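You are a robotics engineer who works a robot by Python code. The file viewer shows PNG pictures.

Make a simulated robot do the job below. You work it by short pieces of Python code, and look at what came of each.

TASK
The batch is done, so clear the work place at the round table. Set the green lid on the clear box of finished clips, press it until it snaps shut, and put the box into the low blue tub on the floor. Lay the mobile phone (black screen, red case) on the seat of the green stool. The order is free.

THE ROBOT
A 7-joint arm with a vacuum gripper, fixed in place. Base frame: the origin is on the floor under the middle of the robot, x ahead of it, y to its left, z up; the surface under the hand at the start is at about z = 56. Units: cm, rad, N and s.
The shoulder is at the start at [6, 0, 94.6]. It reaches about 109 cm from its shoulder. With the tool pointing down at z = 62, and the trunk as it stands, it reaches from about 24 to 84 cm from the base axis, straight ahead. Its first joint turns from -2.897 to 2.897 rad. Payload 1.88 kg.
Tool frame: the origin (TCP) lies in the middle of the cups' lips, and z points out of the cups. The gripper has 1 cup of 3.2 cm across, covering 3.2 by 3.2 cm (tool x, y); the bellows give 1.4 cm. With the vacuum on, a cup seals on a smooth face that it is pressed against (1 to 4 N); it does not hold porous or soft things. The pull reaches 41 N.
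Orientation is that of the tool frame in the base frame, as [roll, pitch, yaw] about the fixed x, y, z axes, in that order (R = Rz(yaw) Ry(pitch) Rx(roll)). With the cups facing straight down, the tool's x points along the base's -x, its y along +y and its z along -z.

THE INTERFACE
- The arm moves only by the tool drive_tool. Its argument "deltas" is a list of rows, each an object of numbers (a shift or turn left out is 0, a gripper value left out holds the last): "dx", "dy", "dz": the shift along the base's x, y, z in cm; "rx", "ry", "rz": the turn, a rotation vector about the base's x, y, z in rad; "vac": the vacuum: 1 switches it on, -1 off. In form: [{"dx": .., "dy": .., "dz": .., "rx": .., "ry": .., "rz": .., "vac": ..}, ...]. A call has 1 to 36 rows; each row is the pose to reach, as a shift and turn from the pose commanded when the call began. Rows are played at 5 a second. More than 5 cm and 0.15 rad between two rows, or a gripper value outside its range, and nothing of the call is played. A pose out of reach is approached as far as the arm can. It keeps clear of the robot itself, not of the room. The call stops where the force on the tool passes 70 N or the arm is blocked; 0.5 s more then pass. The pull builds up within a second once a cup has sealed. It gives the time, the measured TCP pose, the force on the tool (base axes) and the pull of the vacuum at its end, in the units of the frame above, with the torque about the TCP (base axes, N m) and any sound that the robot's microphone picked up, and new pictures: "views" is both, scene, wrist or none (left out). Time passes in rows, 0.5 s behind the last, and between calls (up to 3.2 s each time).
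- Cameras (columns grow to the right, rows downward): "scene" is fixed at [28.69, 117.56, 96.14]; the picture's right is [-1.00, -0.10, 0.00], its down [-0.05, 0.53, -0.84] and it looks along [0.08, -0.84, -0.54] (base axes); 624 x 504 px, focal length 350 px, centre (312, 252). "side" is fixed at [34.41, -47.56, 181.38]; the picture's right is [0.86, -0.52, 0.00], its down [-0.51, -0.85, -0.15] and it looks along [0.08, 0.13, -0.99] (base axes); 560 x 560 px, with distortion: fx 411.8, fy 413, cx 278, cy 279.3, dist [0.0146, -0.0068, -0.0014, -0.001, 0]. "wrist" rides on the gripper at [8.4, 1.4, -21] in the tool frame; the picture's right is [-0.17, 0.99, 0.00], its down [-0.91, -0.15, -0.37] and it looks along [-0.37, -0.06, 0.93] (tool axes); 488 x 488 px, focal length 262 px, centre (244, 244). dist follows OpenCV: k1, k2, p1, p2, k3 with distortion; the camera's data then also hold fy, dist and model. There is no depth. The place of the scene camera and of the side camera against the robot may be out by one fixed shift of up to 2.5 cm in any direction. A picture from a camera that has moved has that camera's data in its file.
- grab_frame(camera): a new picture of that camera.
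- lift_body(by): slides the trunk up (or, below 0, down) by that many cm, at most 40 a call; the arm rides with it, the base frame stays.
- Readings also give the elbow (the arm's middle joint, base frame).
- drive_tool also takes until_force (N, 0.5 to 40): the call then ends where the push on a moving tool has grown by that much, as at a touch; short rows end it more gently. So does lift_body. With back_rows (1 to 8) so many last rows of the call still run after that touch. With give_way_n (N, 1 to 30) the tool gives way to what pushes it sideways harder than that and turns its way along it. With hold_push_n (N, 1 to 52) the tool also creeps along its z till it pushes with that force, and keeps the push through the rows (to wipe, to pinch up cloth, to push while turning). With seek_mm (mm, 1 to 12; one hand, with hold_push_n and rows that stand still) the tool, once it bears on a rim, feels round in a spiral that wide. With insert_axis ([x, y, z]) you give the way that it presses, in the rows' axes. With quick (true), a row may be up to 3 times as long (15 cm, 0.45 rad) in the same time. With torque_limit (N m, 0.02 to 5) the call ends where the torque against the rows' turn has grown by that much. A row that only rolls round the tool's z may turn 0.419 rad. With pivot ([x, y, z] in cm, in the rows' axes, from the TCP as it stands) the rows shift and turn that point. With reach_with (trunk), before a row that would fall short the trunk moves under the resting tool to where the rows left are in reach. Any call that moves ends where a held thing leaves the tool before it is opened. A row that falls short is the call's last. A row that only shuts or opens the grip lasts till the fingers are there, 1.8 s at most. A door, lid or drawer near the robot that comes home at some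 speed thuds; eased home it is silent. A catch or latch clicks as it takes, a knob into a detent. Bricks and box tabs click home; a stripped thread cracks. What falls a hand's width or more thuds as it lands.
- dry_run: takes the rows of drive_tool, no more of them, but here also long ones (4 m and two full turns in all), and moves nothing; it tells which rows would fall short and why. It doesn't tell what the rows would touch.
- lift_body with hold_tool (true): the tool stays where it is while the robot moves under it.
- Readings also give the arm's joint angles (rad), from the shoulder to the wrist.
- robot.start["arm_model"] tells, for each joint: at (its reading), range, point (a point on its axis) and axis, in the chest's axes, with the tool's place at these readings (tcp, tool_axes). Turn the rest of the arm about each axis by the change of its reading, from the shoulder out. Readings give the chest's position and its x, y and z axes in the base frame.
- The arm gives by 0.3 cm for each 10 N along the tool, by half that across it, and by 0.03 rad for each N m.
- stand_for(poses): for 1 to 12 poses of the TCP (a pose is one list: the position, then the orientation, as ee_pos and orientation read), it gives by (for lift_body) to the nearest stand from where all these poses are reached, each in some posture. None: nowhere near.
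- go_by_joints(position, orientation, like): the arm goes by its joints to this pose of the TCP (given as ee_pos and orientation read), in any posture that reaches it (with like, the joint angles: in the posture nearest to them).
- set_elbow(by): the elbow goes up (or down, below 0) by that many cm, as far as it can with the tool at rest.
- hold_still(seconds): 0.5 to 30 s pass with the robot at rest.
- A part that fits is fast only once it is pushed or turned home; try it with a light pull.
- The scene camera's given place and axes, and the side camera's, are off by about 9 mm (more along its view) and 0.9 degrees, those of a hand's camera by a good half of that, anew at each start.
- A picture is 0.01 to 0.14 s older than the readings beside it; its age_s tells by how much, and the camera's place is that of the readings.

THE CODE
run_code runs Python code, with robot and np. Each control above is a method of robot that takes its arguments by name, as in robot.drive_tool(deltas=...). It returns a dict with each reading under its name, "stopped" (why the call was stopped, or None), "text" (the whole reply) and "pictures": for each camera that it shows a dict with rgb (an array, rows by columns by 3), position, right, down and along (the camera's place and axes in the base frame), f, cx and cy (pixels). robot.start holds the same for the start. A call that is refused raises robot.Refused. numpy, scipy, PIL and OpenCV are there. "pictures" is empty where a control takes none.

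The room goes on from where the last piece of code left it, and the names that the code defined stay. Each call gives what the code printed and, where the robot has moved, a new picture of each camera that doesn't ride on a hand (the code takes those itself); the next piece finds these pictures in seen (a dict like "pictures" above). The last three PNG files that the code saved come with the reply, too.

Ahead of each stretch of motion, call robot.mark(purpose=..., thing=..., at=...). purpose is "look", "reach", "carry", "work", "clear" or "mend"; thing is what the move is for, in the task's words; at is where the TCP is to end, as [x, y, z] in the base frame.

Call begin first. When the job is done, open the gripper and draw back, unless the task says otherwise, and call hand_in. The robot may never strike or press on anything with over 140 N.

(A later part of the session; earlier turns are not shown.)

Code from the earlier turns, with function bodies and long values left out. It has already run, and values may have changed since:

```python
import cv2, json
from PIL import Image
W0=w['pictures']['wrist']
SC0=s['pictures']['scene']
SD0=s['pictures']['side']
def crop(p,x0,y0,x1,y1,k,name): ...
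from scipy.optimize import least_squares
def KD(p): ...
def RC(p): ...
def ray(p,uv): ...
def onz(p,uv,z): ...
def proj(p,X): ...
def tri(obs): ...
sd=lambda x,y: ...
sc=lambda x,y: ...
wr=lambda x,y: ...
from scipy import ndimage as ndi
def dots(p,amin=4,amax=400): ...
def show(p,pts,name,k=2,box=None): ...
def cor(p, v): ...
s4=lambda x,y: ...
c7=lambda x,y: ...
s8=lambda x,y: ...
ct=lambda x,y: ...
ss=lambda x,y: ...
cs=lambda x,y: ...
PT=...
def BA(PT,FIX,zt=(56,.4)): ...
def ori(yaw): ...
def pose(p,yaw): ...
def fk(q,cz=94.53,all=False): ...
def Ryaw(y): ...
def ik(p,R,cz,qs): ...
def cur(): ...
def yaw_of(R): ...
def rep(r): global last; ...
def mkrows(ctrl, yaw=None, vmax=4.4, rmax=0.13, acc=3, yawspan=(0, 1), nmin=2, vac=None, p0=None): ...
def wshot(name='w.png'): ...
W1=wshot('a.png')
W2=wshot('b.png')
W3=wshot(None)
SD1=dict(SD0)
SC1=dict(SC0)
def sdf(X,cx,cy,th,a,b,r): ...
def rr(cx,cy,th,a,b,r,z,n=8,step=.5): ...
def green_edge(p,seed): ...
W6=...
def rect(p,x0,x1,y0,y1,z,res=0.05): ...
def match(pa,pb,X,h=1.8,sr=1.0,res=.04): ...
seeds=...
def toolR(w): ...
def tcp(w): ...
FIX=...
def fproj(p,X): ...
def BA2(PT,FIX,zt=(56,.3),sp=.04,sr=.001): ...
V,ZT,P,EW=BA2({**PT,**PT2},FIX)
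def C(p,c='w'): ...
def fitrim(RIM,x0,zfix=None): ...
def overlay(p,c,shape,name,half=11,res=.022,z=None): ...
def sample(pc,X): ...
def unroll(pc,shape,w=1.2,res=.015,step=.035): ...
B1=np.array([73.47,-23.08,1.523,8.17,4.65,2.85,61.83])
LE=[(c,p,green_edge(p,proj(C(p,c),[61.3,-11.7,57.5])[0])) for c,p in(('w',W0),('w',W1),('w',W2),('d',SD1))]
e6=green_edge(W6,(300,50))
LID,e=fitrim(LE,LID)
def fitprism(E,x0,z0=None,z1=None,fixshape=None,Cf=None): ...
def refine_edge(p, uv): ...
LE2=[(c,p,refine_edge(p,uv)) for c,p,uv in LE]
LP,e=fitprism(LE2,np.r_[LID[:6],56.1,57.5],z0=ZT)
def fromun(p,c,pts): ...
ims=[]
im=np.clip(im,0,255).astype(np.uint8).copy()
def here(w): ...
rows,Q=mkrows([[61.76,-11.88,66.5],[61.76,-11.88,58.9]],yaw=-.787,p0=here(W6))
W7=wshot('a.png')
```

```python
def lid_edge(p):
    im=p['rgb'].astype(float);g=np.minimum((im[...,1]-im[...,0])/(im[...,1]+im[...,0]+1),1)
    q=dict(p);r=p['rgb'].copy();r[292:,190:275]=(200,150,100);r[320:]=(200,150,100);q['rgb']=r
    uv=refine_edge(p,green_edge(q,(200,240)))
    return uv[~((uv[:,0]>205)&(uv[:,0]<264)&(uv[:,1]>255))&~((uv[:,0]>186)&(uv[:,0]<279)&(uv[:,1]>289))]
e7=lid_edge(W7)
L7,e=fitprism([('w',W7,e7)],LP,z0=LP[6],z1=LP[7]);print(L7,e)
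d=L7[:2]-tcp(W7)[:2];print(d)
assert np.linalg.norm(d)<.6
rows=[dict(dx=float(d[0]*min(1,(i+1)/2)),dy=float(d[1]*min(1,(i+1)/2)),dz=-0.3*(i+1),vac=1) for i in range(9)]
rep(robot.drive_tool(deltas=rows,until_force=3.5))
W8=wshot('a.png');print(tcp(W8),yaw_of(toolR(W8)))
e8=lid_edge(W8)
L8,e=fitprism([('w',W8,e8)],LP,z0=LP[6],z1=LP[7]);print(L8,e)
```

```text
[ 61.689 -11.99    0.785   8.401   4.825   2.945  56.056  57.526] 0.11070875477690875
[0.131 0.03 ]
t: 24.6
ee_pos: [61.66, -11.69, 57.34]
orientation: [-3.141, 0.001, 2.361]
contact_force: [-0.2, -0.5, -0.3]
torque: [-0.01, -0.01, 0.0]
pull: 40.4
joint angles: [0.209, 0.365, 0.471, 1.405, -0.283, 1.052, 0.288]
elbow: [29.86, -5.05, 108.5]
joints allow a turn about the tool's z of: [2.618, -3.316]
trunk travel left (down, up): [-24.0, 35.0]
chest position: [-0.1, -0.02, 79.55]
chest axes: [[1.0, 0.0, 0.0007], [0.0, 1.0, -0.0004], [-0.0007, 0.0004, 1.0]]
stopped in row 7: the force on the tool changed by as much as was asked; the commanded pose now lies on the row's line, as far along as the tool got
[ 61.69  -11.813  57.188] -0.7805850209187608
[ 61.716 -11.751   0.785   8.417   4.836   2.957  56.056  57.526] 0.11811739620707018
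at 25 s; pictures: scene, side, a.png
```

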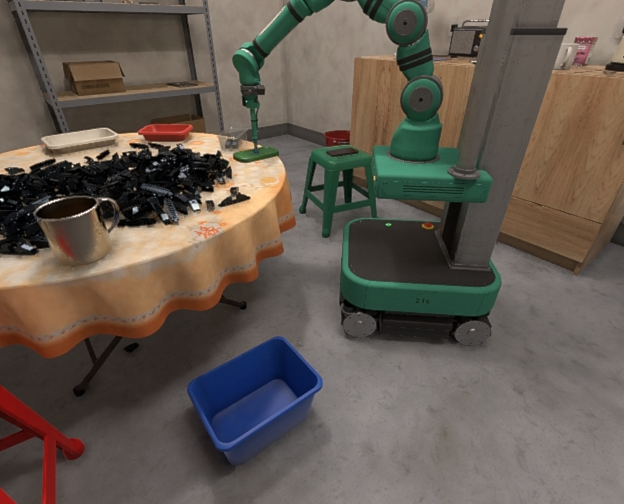

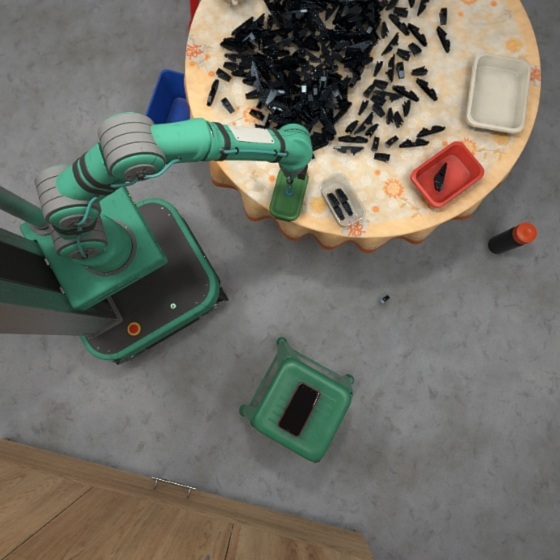

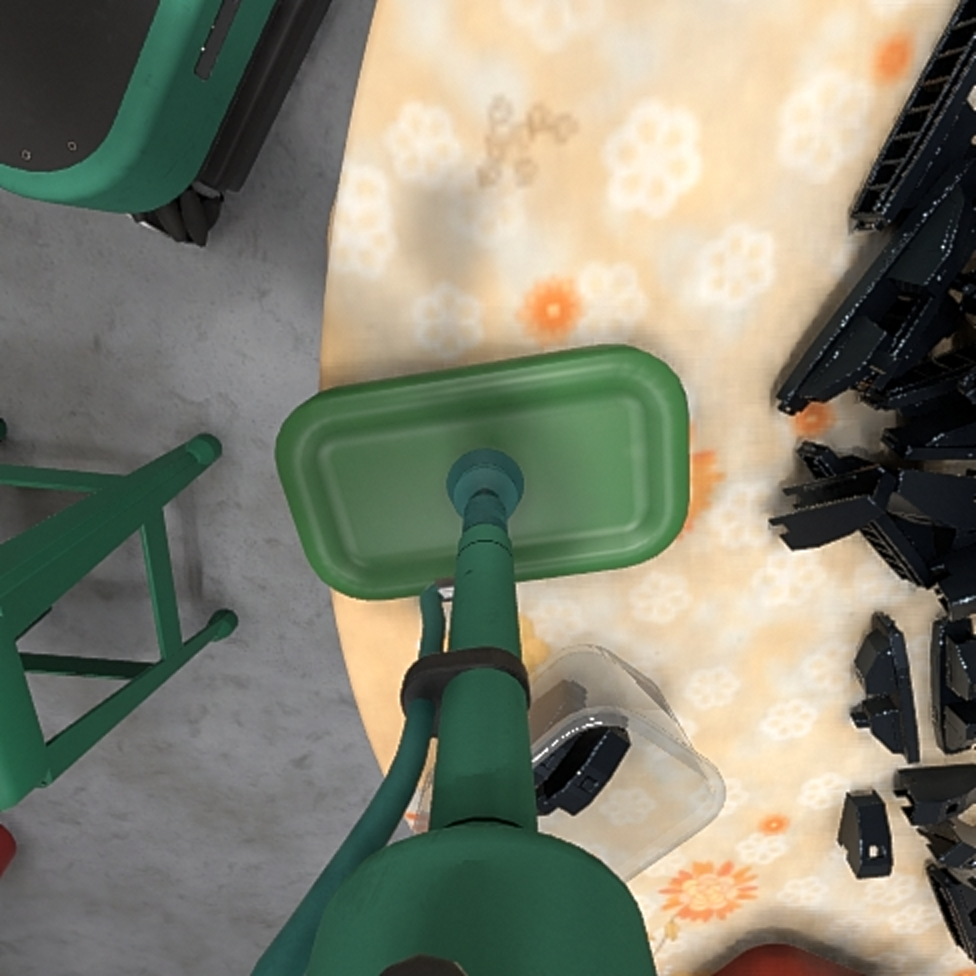

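```python
rows,Q=mkrows([[61.7,-11.8,62.5],[61.7,-11.8,67],[73.5,-23.1,67],[73.5,-23.1,64.3]],yaw=-.047,p0=[61.7,-11.88,57.25],yawspan=(.22,.92),vmax=3.0)
print(Q)
robot.mark(purpose='carry',thing='green lid',at=[73.5,-23.1,62.3])
rep(robot.drive_tool(deltas=rows))
W9=wshot('a.png');print(tcp(W9),yaw_of(toolR(W9)),toolR(W9)[:,2])
```

```text
[[ 61.7   -11.869  57.966]
 [ 61.7   -11.849  59.399]
 [ 61.7   -11.822  61.548]
 [ 61.7   -11.8    64.413]
 [ 62.955 -13.002  66.347]
 [ 64.988 -14.949  66.855]
 [ 67.055 -16.928  66.995]
 [ 69.124 -18.909  66.948]
 [ 71.178 -20.877  66.625]
 [ 72.649 -22.285  65.962]
 [ 73.388 -22.993  64.993]
 [ 73.5   -23.1    64.3  ]]
t: 28.2
ee_pos: [73.5, -23.04, 64.3]
orientation: [3.138, 0.002, 3.094]
contact_force: [0.2, 1.0, -0.5]
torque: [0.01, -0.03, -0.02]
pull: 40.8
joint angles: [0.332, 0.841, 0.133, 0.853, -0.457, 1.566, -0.747]
elbow: [37.46, -11.04, 100.78]
joints allow a turn about the tool's z of: [3.665, -2.269]
trunk travel left (down, up): [-24.0, 35.0]
chest position: [-0.09, -0.02, 79.56]
chest axes: [[1.0, 0.0, 0.0005], [0.0, 1.0, -0.0003], [-0.0005, 0.0003, 1.0]]
[ 73.474 -23.152  64.236] -0.049246199634747544 [ 0.003  0.004 -1.   ]
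at 28 s; pictures: scene, side, a.png
```

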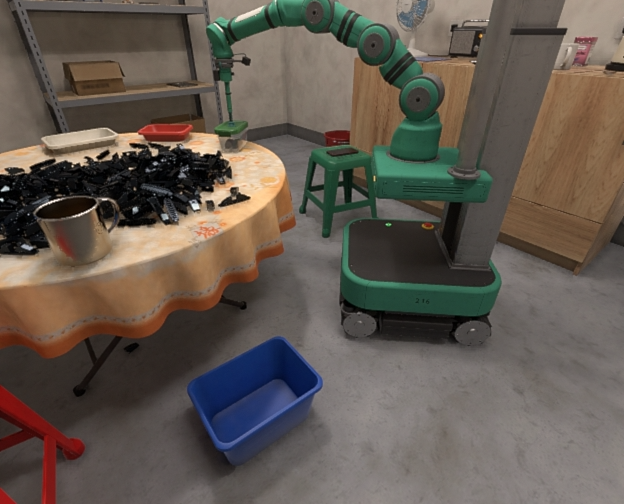

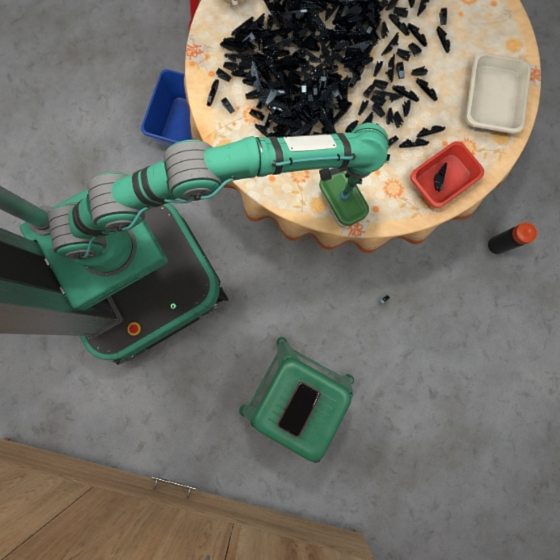

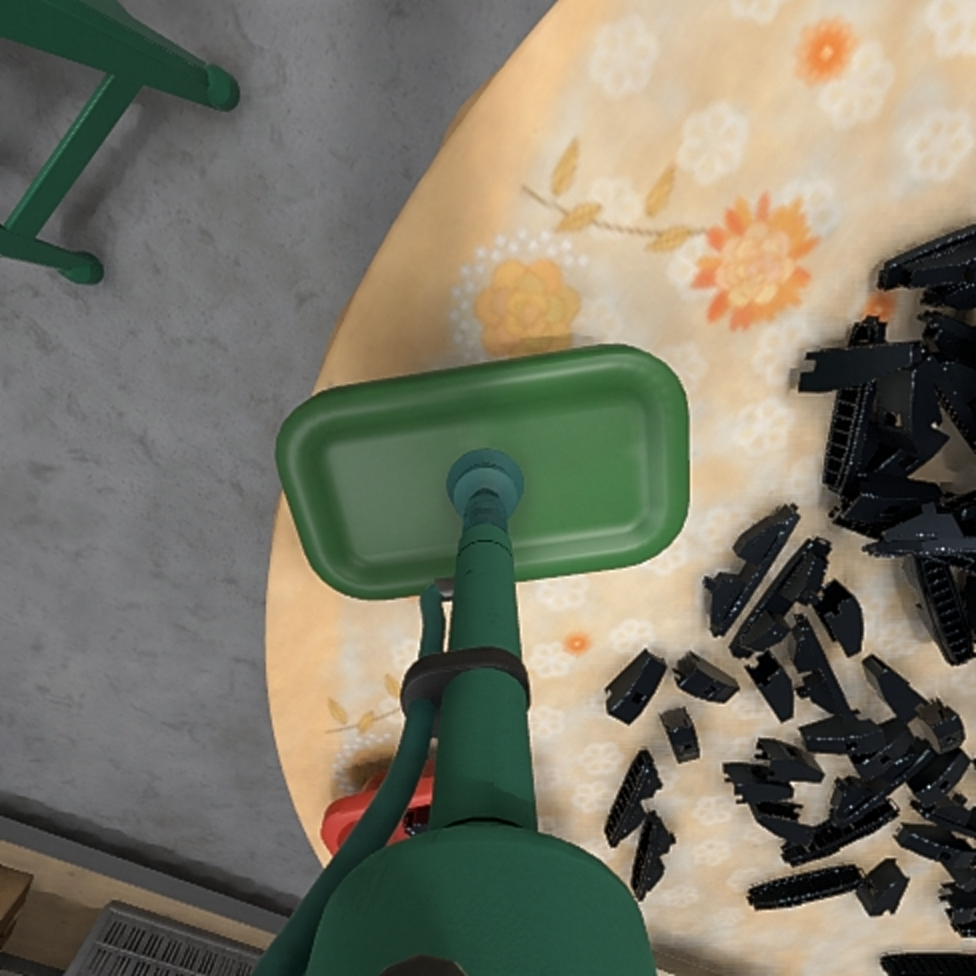

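```python
def avg(cam,base,n=6):
    fr=[robot.grab_frame(camera=cam)['pictures'][cam]['rgb'].astype(float) for i in range(n)]
    q=dict(base);q['rgb']=np.mean(fr,0).round().astype(np.uint8);return q
SD9=avg('side',SD0);SC9=avg('scene',SC0)
seeds2=seeds+[(W9,wr(*q)) for q in [(826,52),(625,55),(940,145),(577,643),(632,633),(562,595),(762,428),(528,295)]]+[(W7,wr(*q)) for q in [(643,165),(430,148),(802,130),(522,148)]]
PT2={}
pics=[('w',W0),('w',W1),('w',W2),('w',W3),('w',W6),('w',W7),('w',W8),('w',W9),('d',SD1)]
for i,(p,uv) in enumerate(seeds2):
    pa=C(p);X=onz(pa,uv,ZT)[0];obs=[('w',p,np.array(uv),.3)]
    for c,pb in pics:
        if pb is p: continue
        pbc=C(pb,c);sc_,Xb=match(pa,pbc,X,h=1.4,sr=.6)
        if sc_>0.88: obs.append((c,pb,proj(pbc,Xb)[0],.3))
    if len(obs)>1: PT2['m%d'%i]=('T',obs)
print(sum(any(o[1] is W9 for o in v[1]) for v in PT2.values()))
PT['foot'][1].extend([('w',W7,wr(209,446),1.),('w',W9,wr(219,88),1.)]);PT['foot2'][1].extend([('w',W7,wr(226,619),1.),('w',W9,wr(83,268),1.)])
V,ZT,P,EW=BA2({**PT,**PT2},FIX,sp=.08,sr=.0015)
print(V,ZT)
LE3=LE2+[('w',W7,e7),('w',W8,e8)]
LP,e=fitprism(LE3,LP);print('lid on table',LP,e)
e9=lid_edge(W9);dz=C(W9)['position'][2]-C(W8)['position'][2]
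L9,e=fitprism([('w',W9,e9)],np.r_[73.5,-23.1,1.52,LP[3:]],z0=LP[6]+dz,z1=LP[7]+dz);print('lid now',L9,e)
es=refine_edge(SD9,green_edge(SD9,(352,212)));es=es[(es[:,1]>197)|((es[:,0]<332)&(es[:,1]>184))]
print('side',fitprism([('d',SD9,es)],L9,z0=L9[6],z1=L9[7],fixshape=LP[3:6]))
ims=[]
B1=np.array([73.51,-23.07,1.519,8.13,4.5,2.7,62.0])
for c,p,z in(('w',W6,62),('w',W6,61.45),('w',W7,62),('w',W7,61.45),('w',W2,62),('w',W2,61.45)):
    im,X,t=unroll(C(p,c),np.r_[B1[:6],z],w=.8,res=.01);im=ndi.gaussian_filter1d(im,4,axis=1);im=np.clip(im,0,255).astype(np.uint8).copy()
    for r_ in(60,70,80,90,100): im[r_,::(6 if r_==80 else 24)]=(0,0,255)
    im[-1]=0;ims.append(im)
Image.fromarray(np.vstack(ims)).save('a.png')
crop(SC9,205,110,260,160,18,'b.png')
```

```text
8
cost 26.708299229560563 328 sd [0.038 0.037 0.12  0.001 0.001 0.002] 0.1244268717520357
[[-0.007  0.004  0.12  -0.    -0.     0.   ]
 [-0.077  0.037  0.014 -0.001 -0.001 -0.   ]
 [ 0.049  0.006 -0.061  0.     0.001 -0.001]
 [ 0.042  0.032  0.012 -0.001  0.    -0.001]
 [ 0.061  0.015 -0.059 -0.     0.001 -0.   ]
 [ 0.024  0.011 -0.011 -0.     0.    -0.001]
 [-0.018 -0.083  0.012  0.001 -0.001  0.001]
 [-0.05   0.012 -0.01   0.    -0.001  0.001]]
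{'w': array([ 0.036, -0.018,  0.357, -0.009,  0.003, -0.003]), 'd': array([ 0.636,  1.143,  0.279, -0.003,  0.006, -0.004]), 'c': array([ 0.877, -1.148, -0.171, -0.003, -0.   , -0.001])} 56.08711678405487
lid on table [ 61.699 -11.877   0.785   8.452   4.881   3.03   56.112  57.557] 0.251677038456153
lid now [ 73.491 -23.049   1.516   8.439   4.849   2.992  63.16   64.605] 0.10362718361783078
side (array([ 73.551, -23.135,   1.518,   8.452,   4.881,   3.03 ,  63.16 ,  64.605]), np.float64(0.1534945233686722))
at 28 s; pictures: a.png, b.png
```

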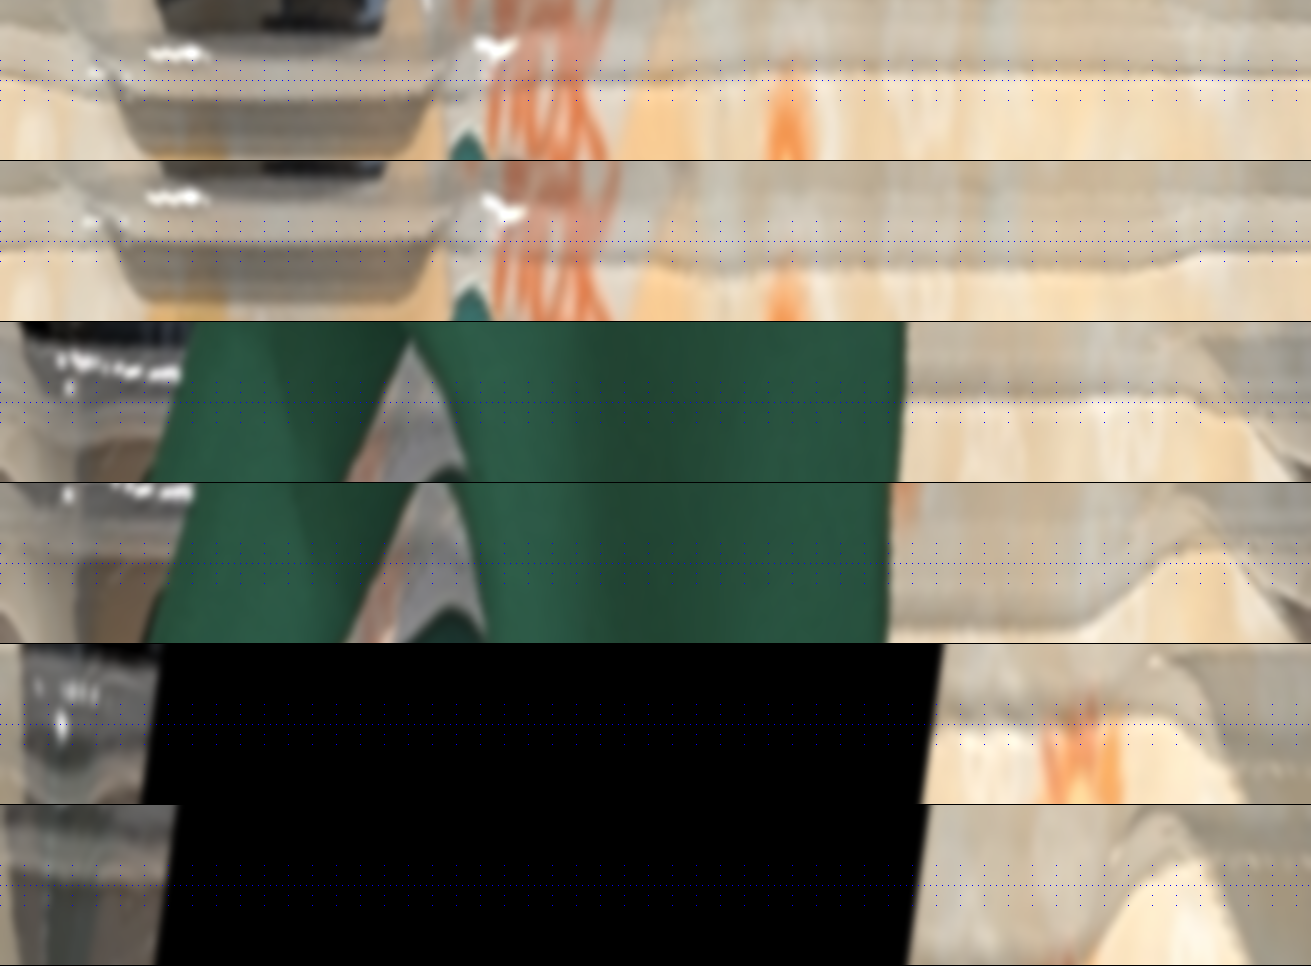

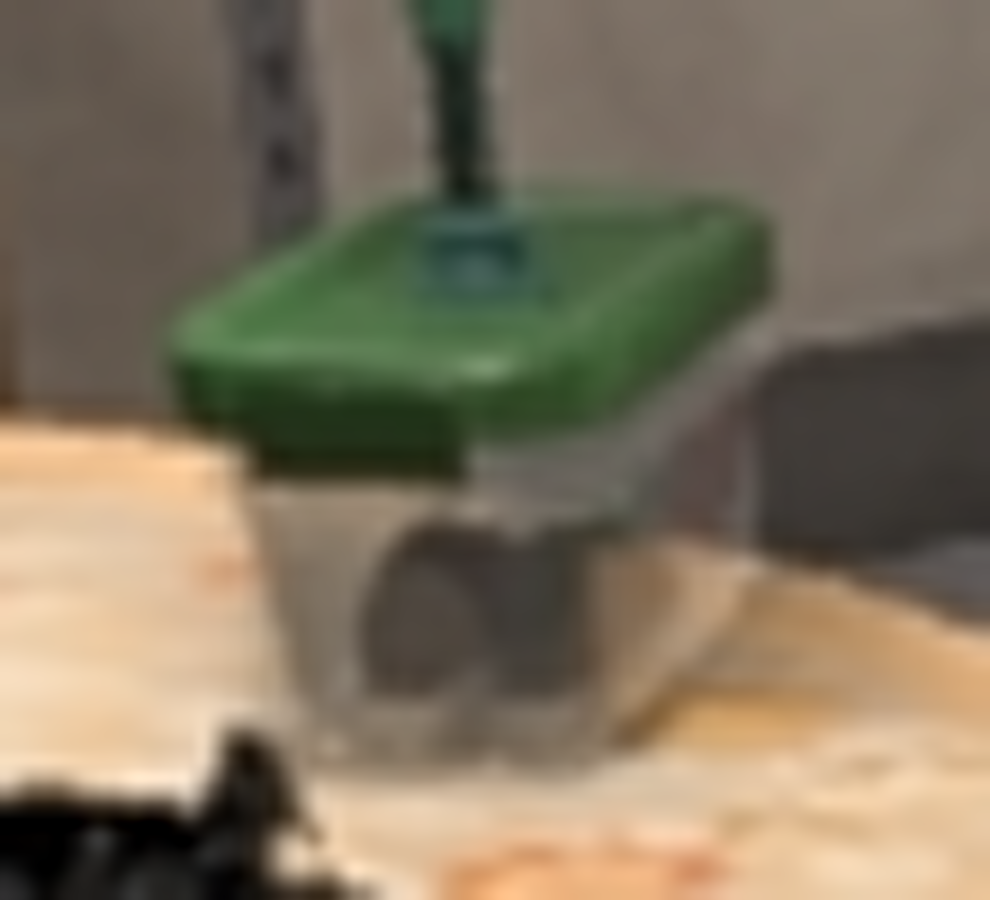

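```python
def cropg(p,x0,y0,x1,y1,k,g=.6,it=cv2.INTER_NEAREST):
    c=cv2.resize(np.ascontiguousarray(p['rgb'][y0:y1,x0:x1]),None,fx=k,fy=k,interpolation=it)
    return (255*(c/255.)**g).astype(np.uint8)
im=cropg(SC9,208,115,254,155,22)
for z,col in((63.16,(255,0,0)),(64.6,(255,255,0))):
    for q in proj(C(SC9,'c'),rr(*L9[:6],z)): cv2.circle(im,(int((q[0]-208)*22),int((q[1]-115)*22)),2,col,-1)
for q in proj(C(SC9,'c'),rr(*B1)): cv2.circle(im,(int((q[0]-208)*22),int((q[1]-115)*22)),2,(0,0,255),-1)
Image.fromarray(im).save('a.png')
Image.fromarray(cropg(SD9,310,165,380,235,14,.7,cv2.INTER_CUBIC)).save('b.png')
Image.fromarray(np.vstack([cropg(SC1,225,138,290,170,15,.7,cv2.INTER_CUBIC),cropg(SD1,255,195,320,230,15,.7,cv2.INTER_CUBIC)])).save('c.png')
```

```text
at 28 s; pictures: a.png, b.png, c.png
```

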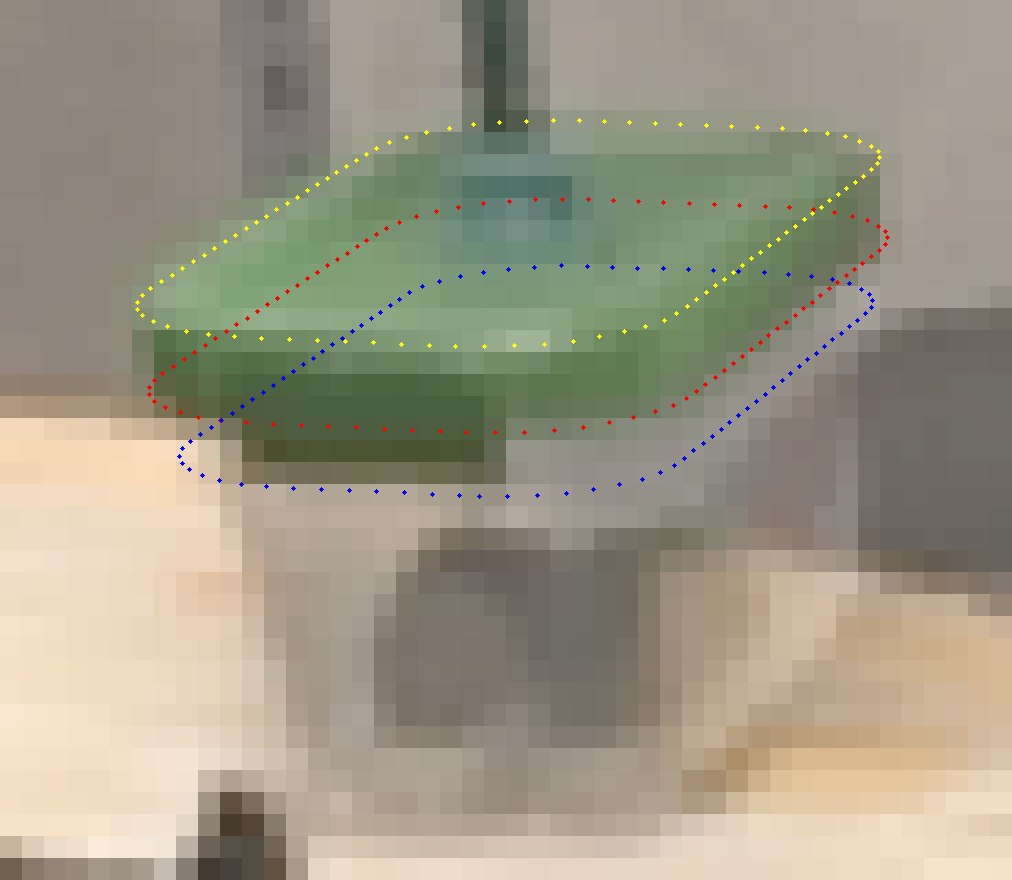

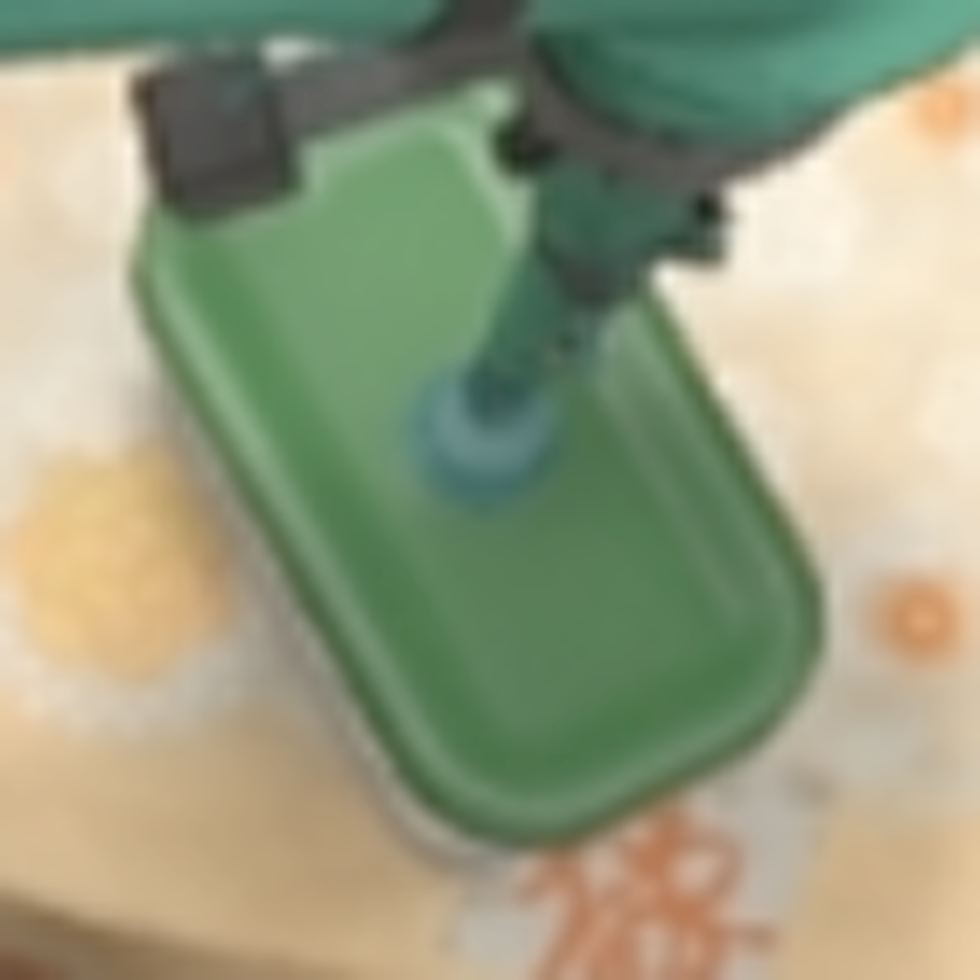

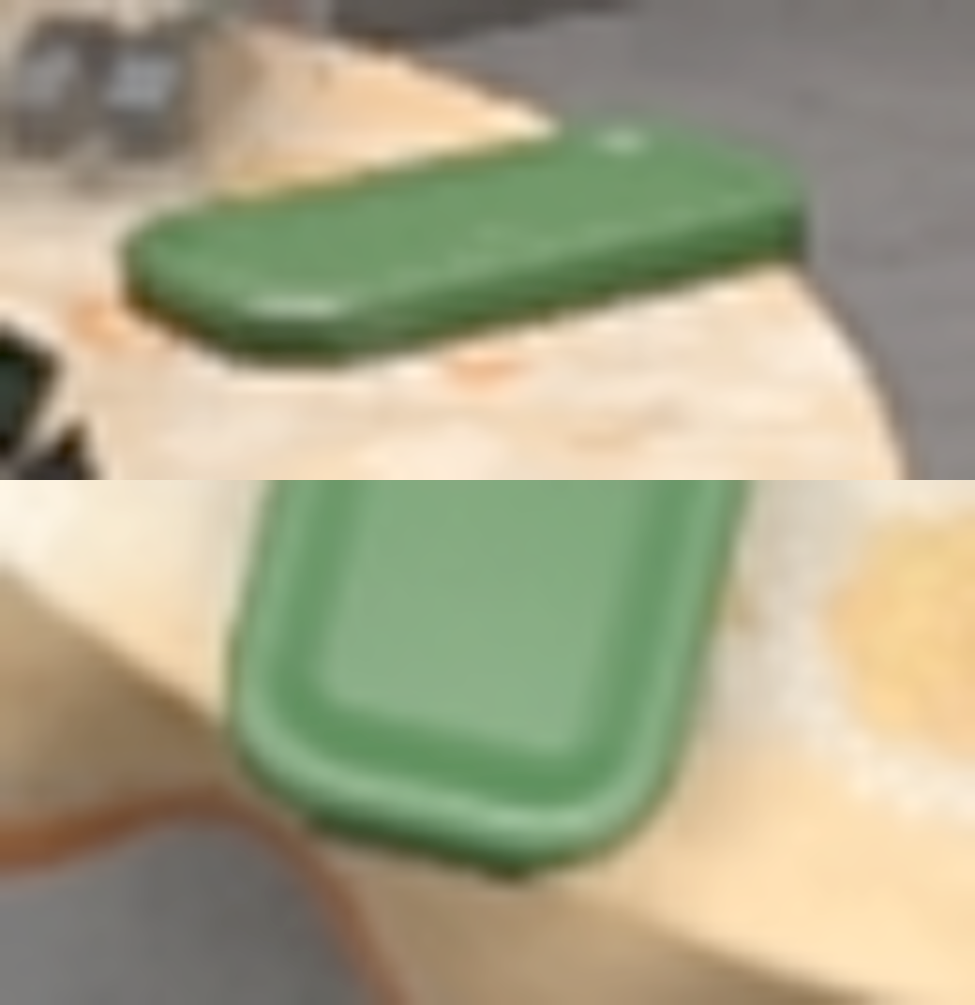

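```python
rows=[dict(dy=-.03,dz=-0.25*(i+1)) for i in range(12)]
rep(robot.drive_tool(deltas=rows,until_force=5))
W10=wshot('a.png');print(tcp(W10),yaw_of(toolR(W10)),toolR(W10)[:,2])
SC10=avg('scene',SC0);crop(SC10,205,110,260,160,18,'b.png')
```

```text
t: 30.1
ee_pos: [73.57, -23.06, 63.3]
orientation: [3.141, 0.002, 3.095]
contact_force: [-0.3, 0.5, 1.0]
torque: [-0.03, 0.02, -0.05]
pull: 41.2
joint angles: [0.33, 0.84, 0.145, 0.864, -0.447, 1.538, -0.737]
elbow: [37.88, -10.62, 100.69]
joints allow a turn about the tool's z of: [3.665, -2.269]
trunk travel left (down, up): [-24.0, 35.0]
chest position: [-0.1, -0.02, 79.56]
chest axes: [[1.0, 0.0, 0.0006], [0.0, 1.0, -0.0004], [-0.0006, 0.0004, 1.0]]
stopped in row 7: the force on the tool changed by as much as was asked; the commanded pose now lies on the row's line, as far along as the tool got
[ 73.466 -23.12   63.3  ] -0.046650311103471 [ 0.004  0.003 -1.   ]
at 30 s; pictures: scene, side, a.png, b.png
```

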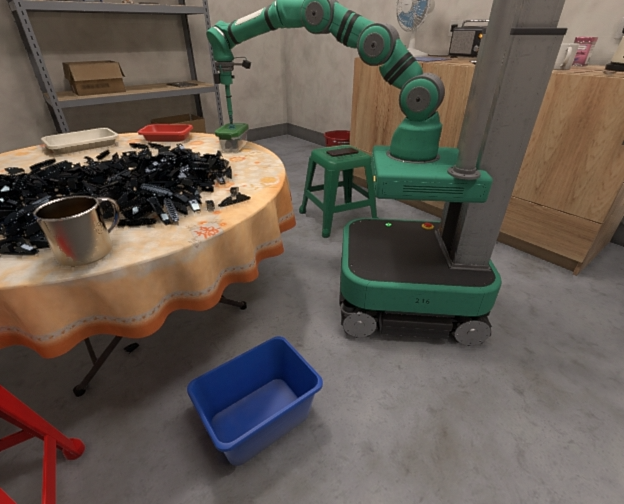

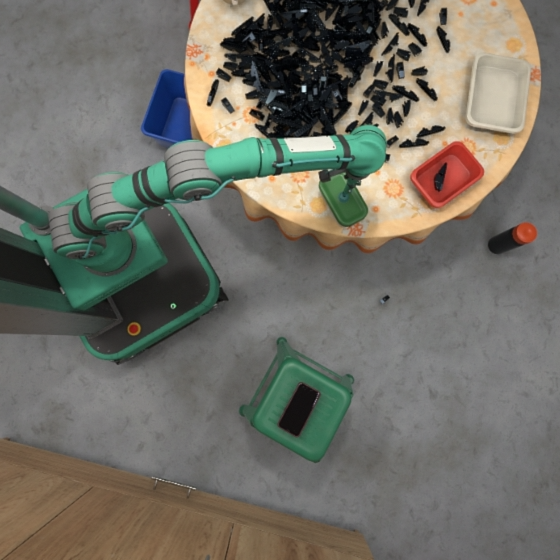

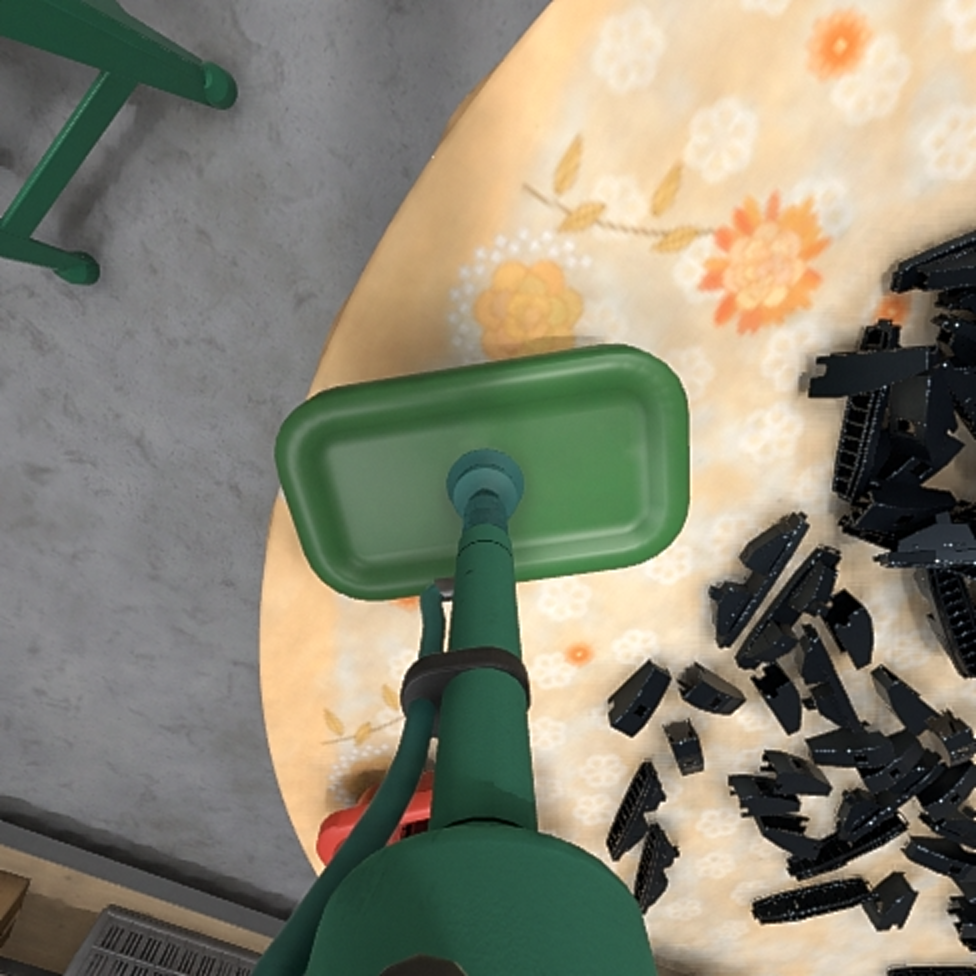

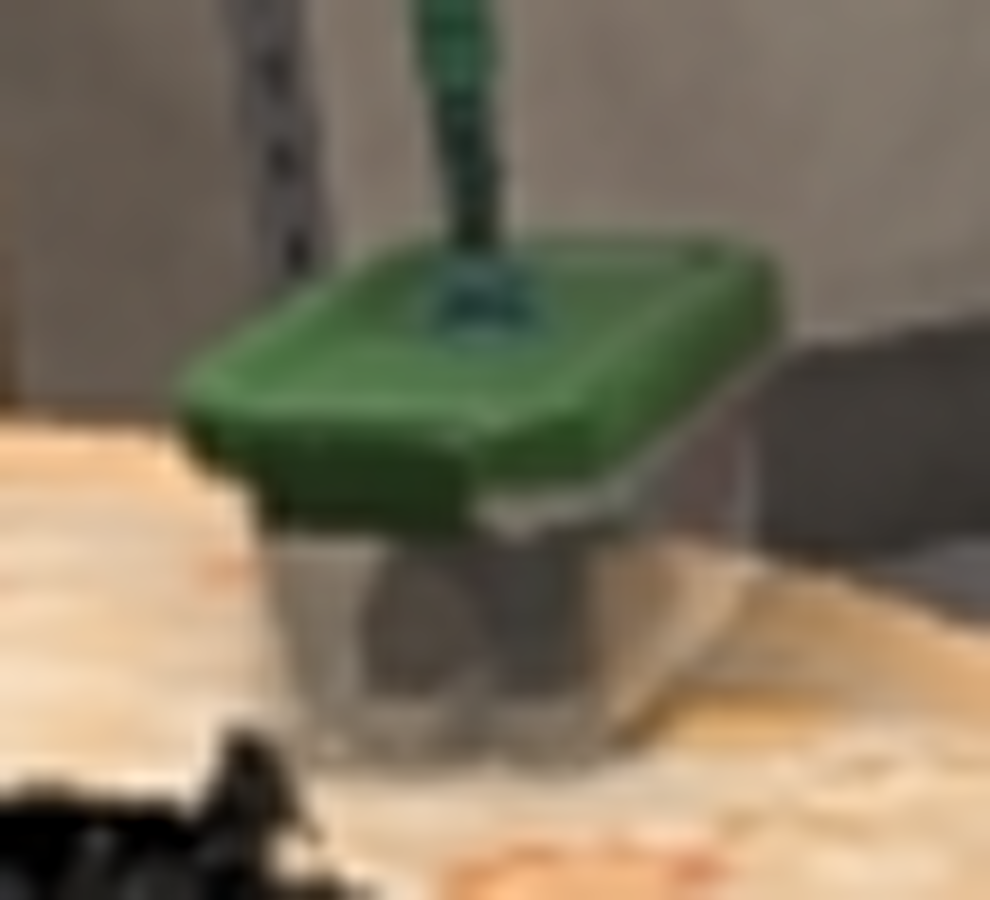

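```python
robot.mark(purpose='work',thing='green lid',at=[73.5,-23.1,62.3])
rows=[dict(dz=-0.2*(i+1)) for i in range(15)]
rep(robot.drive_tool(deltas=rows,until_force=40))
W11=wshot('a.png');print(tcp(W11),yaw_of(toolR(W11)),toolR(W11)[:,2])
SC11=avg('scene',SC0);crop(SC11,205,110,260,160,18,'b.png')
```

```text
t: 33.5
ee_pos: [73.52, -23.23, 61.82]
orientation: [3.14, 0.01, 3.095]
contact_force: [-8.1, -0.5, 24.9]
torque: [0.03, 0.1, 0.09]
pull: 40.6
joint angles: [0.332, 0.843, 0.164, 0.873, -0.428, 1.489, -0.717]
elbow: [37.58, -11.3, 100.01]
joints allow a turn about the tool's z of: [3.665, -2.269]
trunk travel left (down, up): [-24.0, 35.0]
chest position: [-0.06, 0.05, 79.66]
chest axes: [[1.0, -0.0001, 0.0025], [0.0001, 1.0, -0.0008], [-0.0025, 0.0008, 1.0]]
heard: snap
[ 73.55  -23.189  61.678] -0.04892642334781551 [ 0.012 -0.    -1.   ]
at 34 s; pictures: scene, side, a.png, b.png
```

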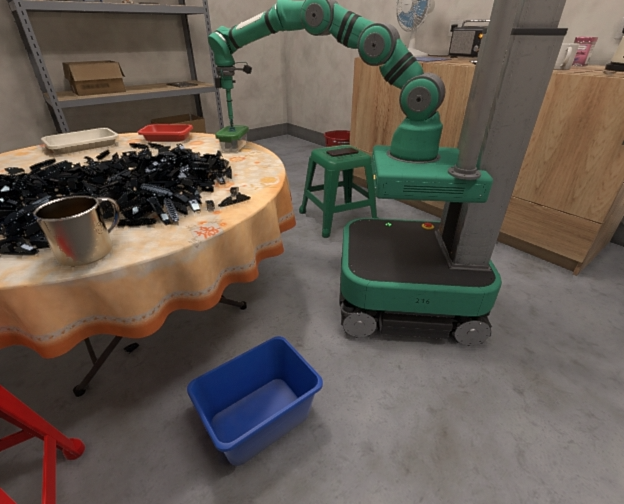

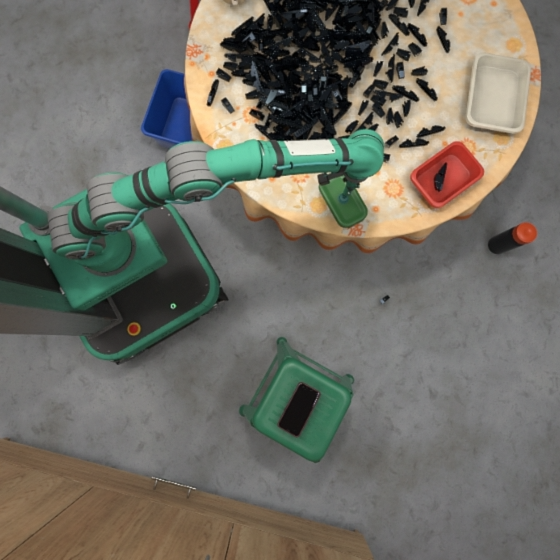

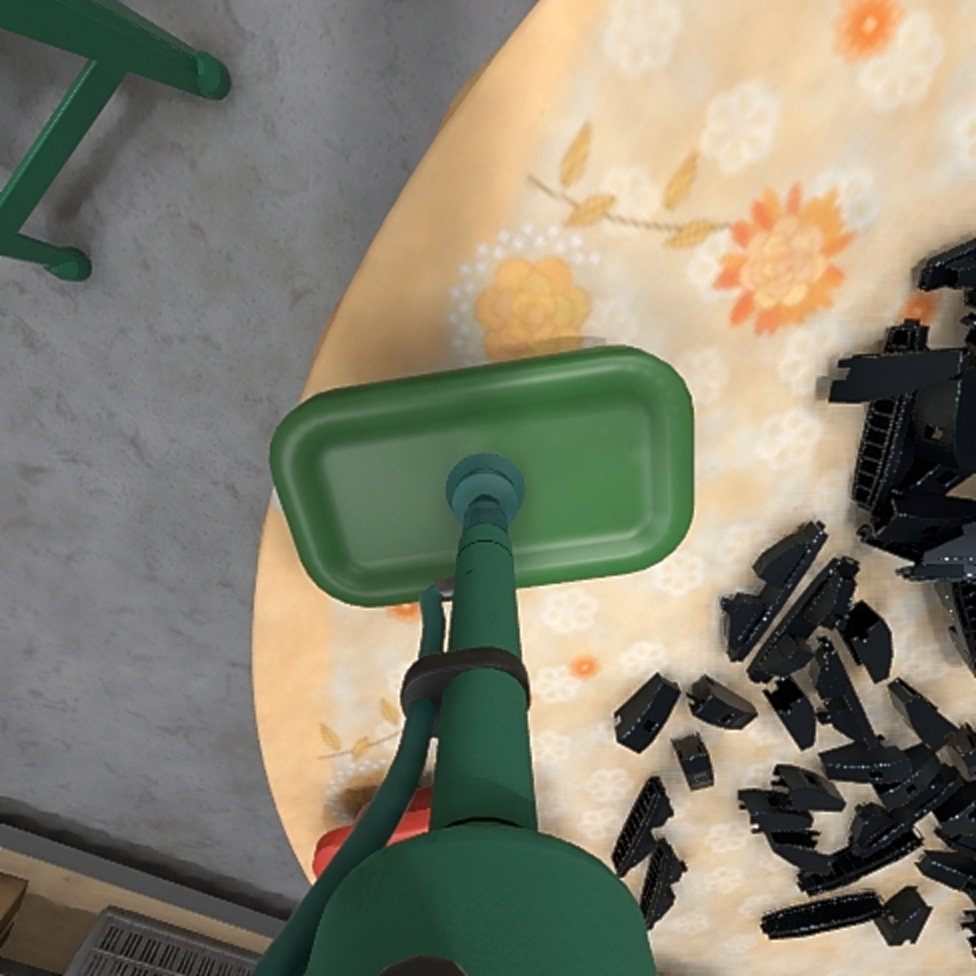

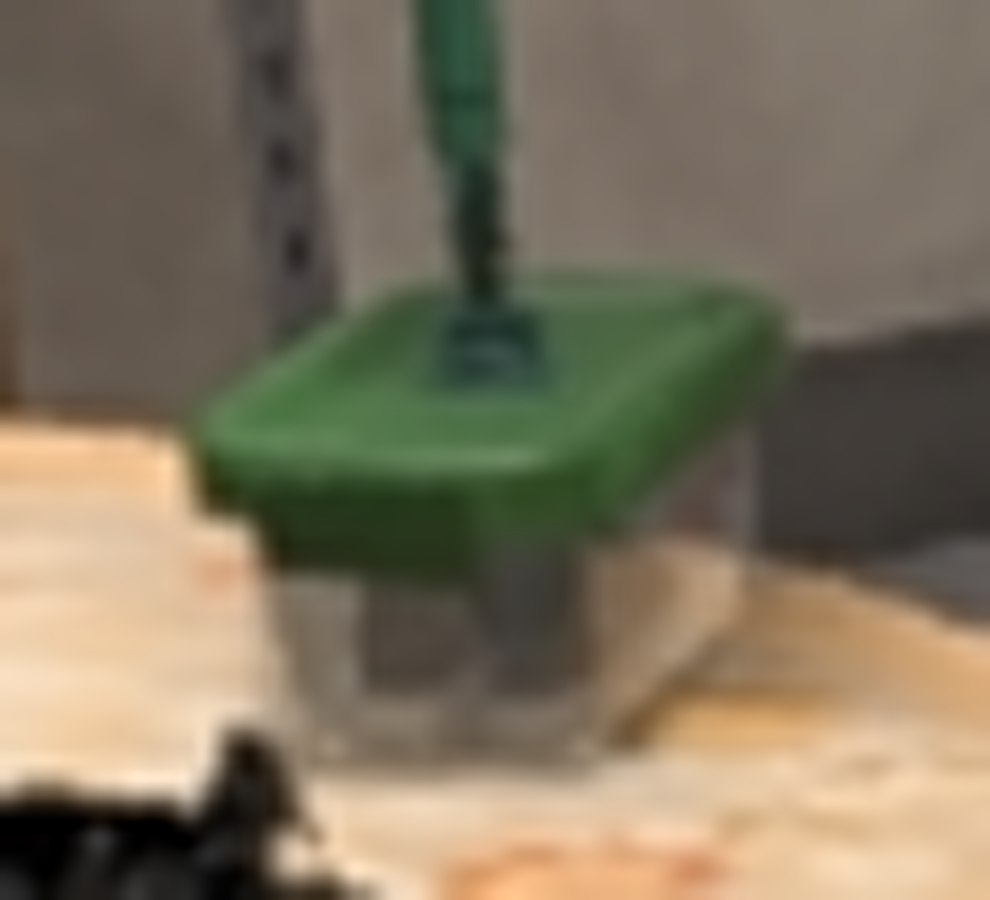

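```python
robot.mark(purpose='work',thing='green lid on the clear box',at=[73.5,-23.1,65])
rows=[dict(dz=z) for z in (.7,1.4,2.0,2.6,3.3,4.1,4.8)]
rep(robot.drive_tool(deltas=rows))
W12=wshot(None);print(tcp(W12),yaw_of(toolR(W12)),toolR(W12)[:,2])
SC12=avg('scene',SC0);crop(SC12,205,110,260,160,18,'a.png')
crop(SC12,100,170,340,480,4,'b.png')
Cc=C(SC0,'c');Dc=C(SD0,'d')
# tub outline from the blue mask
def blue_edge(p,seed):
    im=p['rgb'].astype(float);g=(im[...,2]-im[...,0])/(im[...,2]+im[...,0]+1)
    k=4;G=cv2.resize(g,None,fx=k,fy=k,interpolation=cv2.INTER_LINEAR)
    lab,n=ndi.label(G>0.15);m=ndi.binary_fill_holes(lab==lab[int(seed[1]*k),int(seed[0]*k)])
    return (max(cv2.findContours(m.astype(np.uint8),cv2.RETR_EXTERNAL,cv2.CHAIN_APPROX_NONE)[0],key=len)[::8,0,:]+.5)/k
for k in('tubA','tubB','tubC'): print(k,P[k])
zr=np.mean([P[k][2] for k in('tubA','tubB','tubC')])
T4=onz(Cc,[ct(903,378),ct(318,760),ct(115,400),ct(655,103)],zr);print(T4,T4.mean(0))
a=(T4[1]-T4[0]+T4[2]-T4[3]);print(np.arctan2(a[1],a[0]))
e=onz(Dc,[s4(20,250),s4(75,520),s4(250,762),s4(500,908),s4(780,947),s4(1050,893),s4(1300,700),s4(1443,350),s4(1400,80)],56)
TB=least_squares(lambda x:np.hypot(e[:,0]-x[0],e[:,1]-x[1])-x[2],[100,10,50]).x;print(TB)
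```

```text
t: 35.4
ee_pos: [73.52, -23.15, 65.08]
orientation: [3.137, 0.001, 3.095]
contact_force: [0.5, 0.2, -1.0]
torque: [0.02, 0.02, 0.0]
pull: 40.4
joint angles: [0.332, 0.838, 0.126, 0.848, -0.466, 1.585, -0.756]
elbow: [37.57, -10.74, 101.15]
joints allow a turn about the tool's z of: [3.84, -2.269]
trunk travel left (down, up): [-24.0, 35.0]
chest position: [-0.09, -0.05, 79.67]
chest axes: [[1.0, 0.0, 0.0005], [0.0, 1.0, -0.0003], [-0.0005, 0.0003, 1.0]]
[ 73.408 -23.142  65.104] -0.04840205880154511 [ 0.002  0.003 -1.   ]
tubA [31.406 56.112 15.738]
tubB [52.455 75.45  15.777]
tubC [45.4   40.547 15.678]
[[31.403 56.081 15.731]
 [52.487 75.439 15.731]
 [66.534 60.703 15.731]
 [45.552 40.629 15.731]] [48.994 58.213 15.731]
0.7530999282595505
[106.017  14.069  58.897]
at 35 s; pictures: scene, side, a.png, b.png
```

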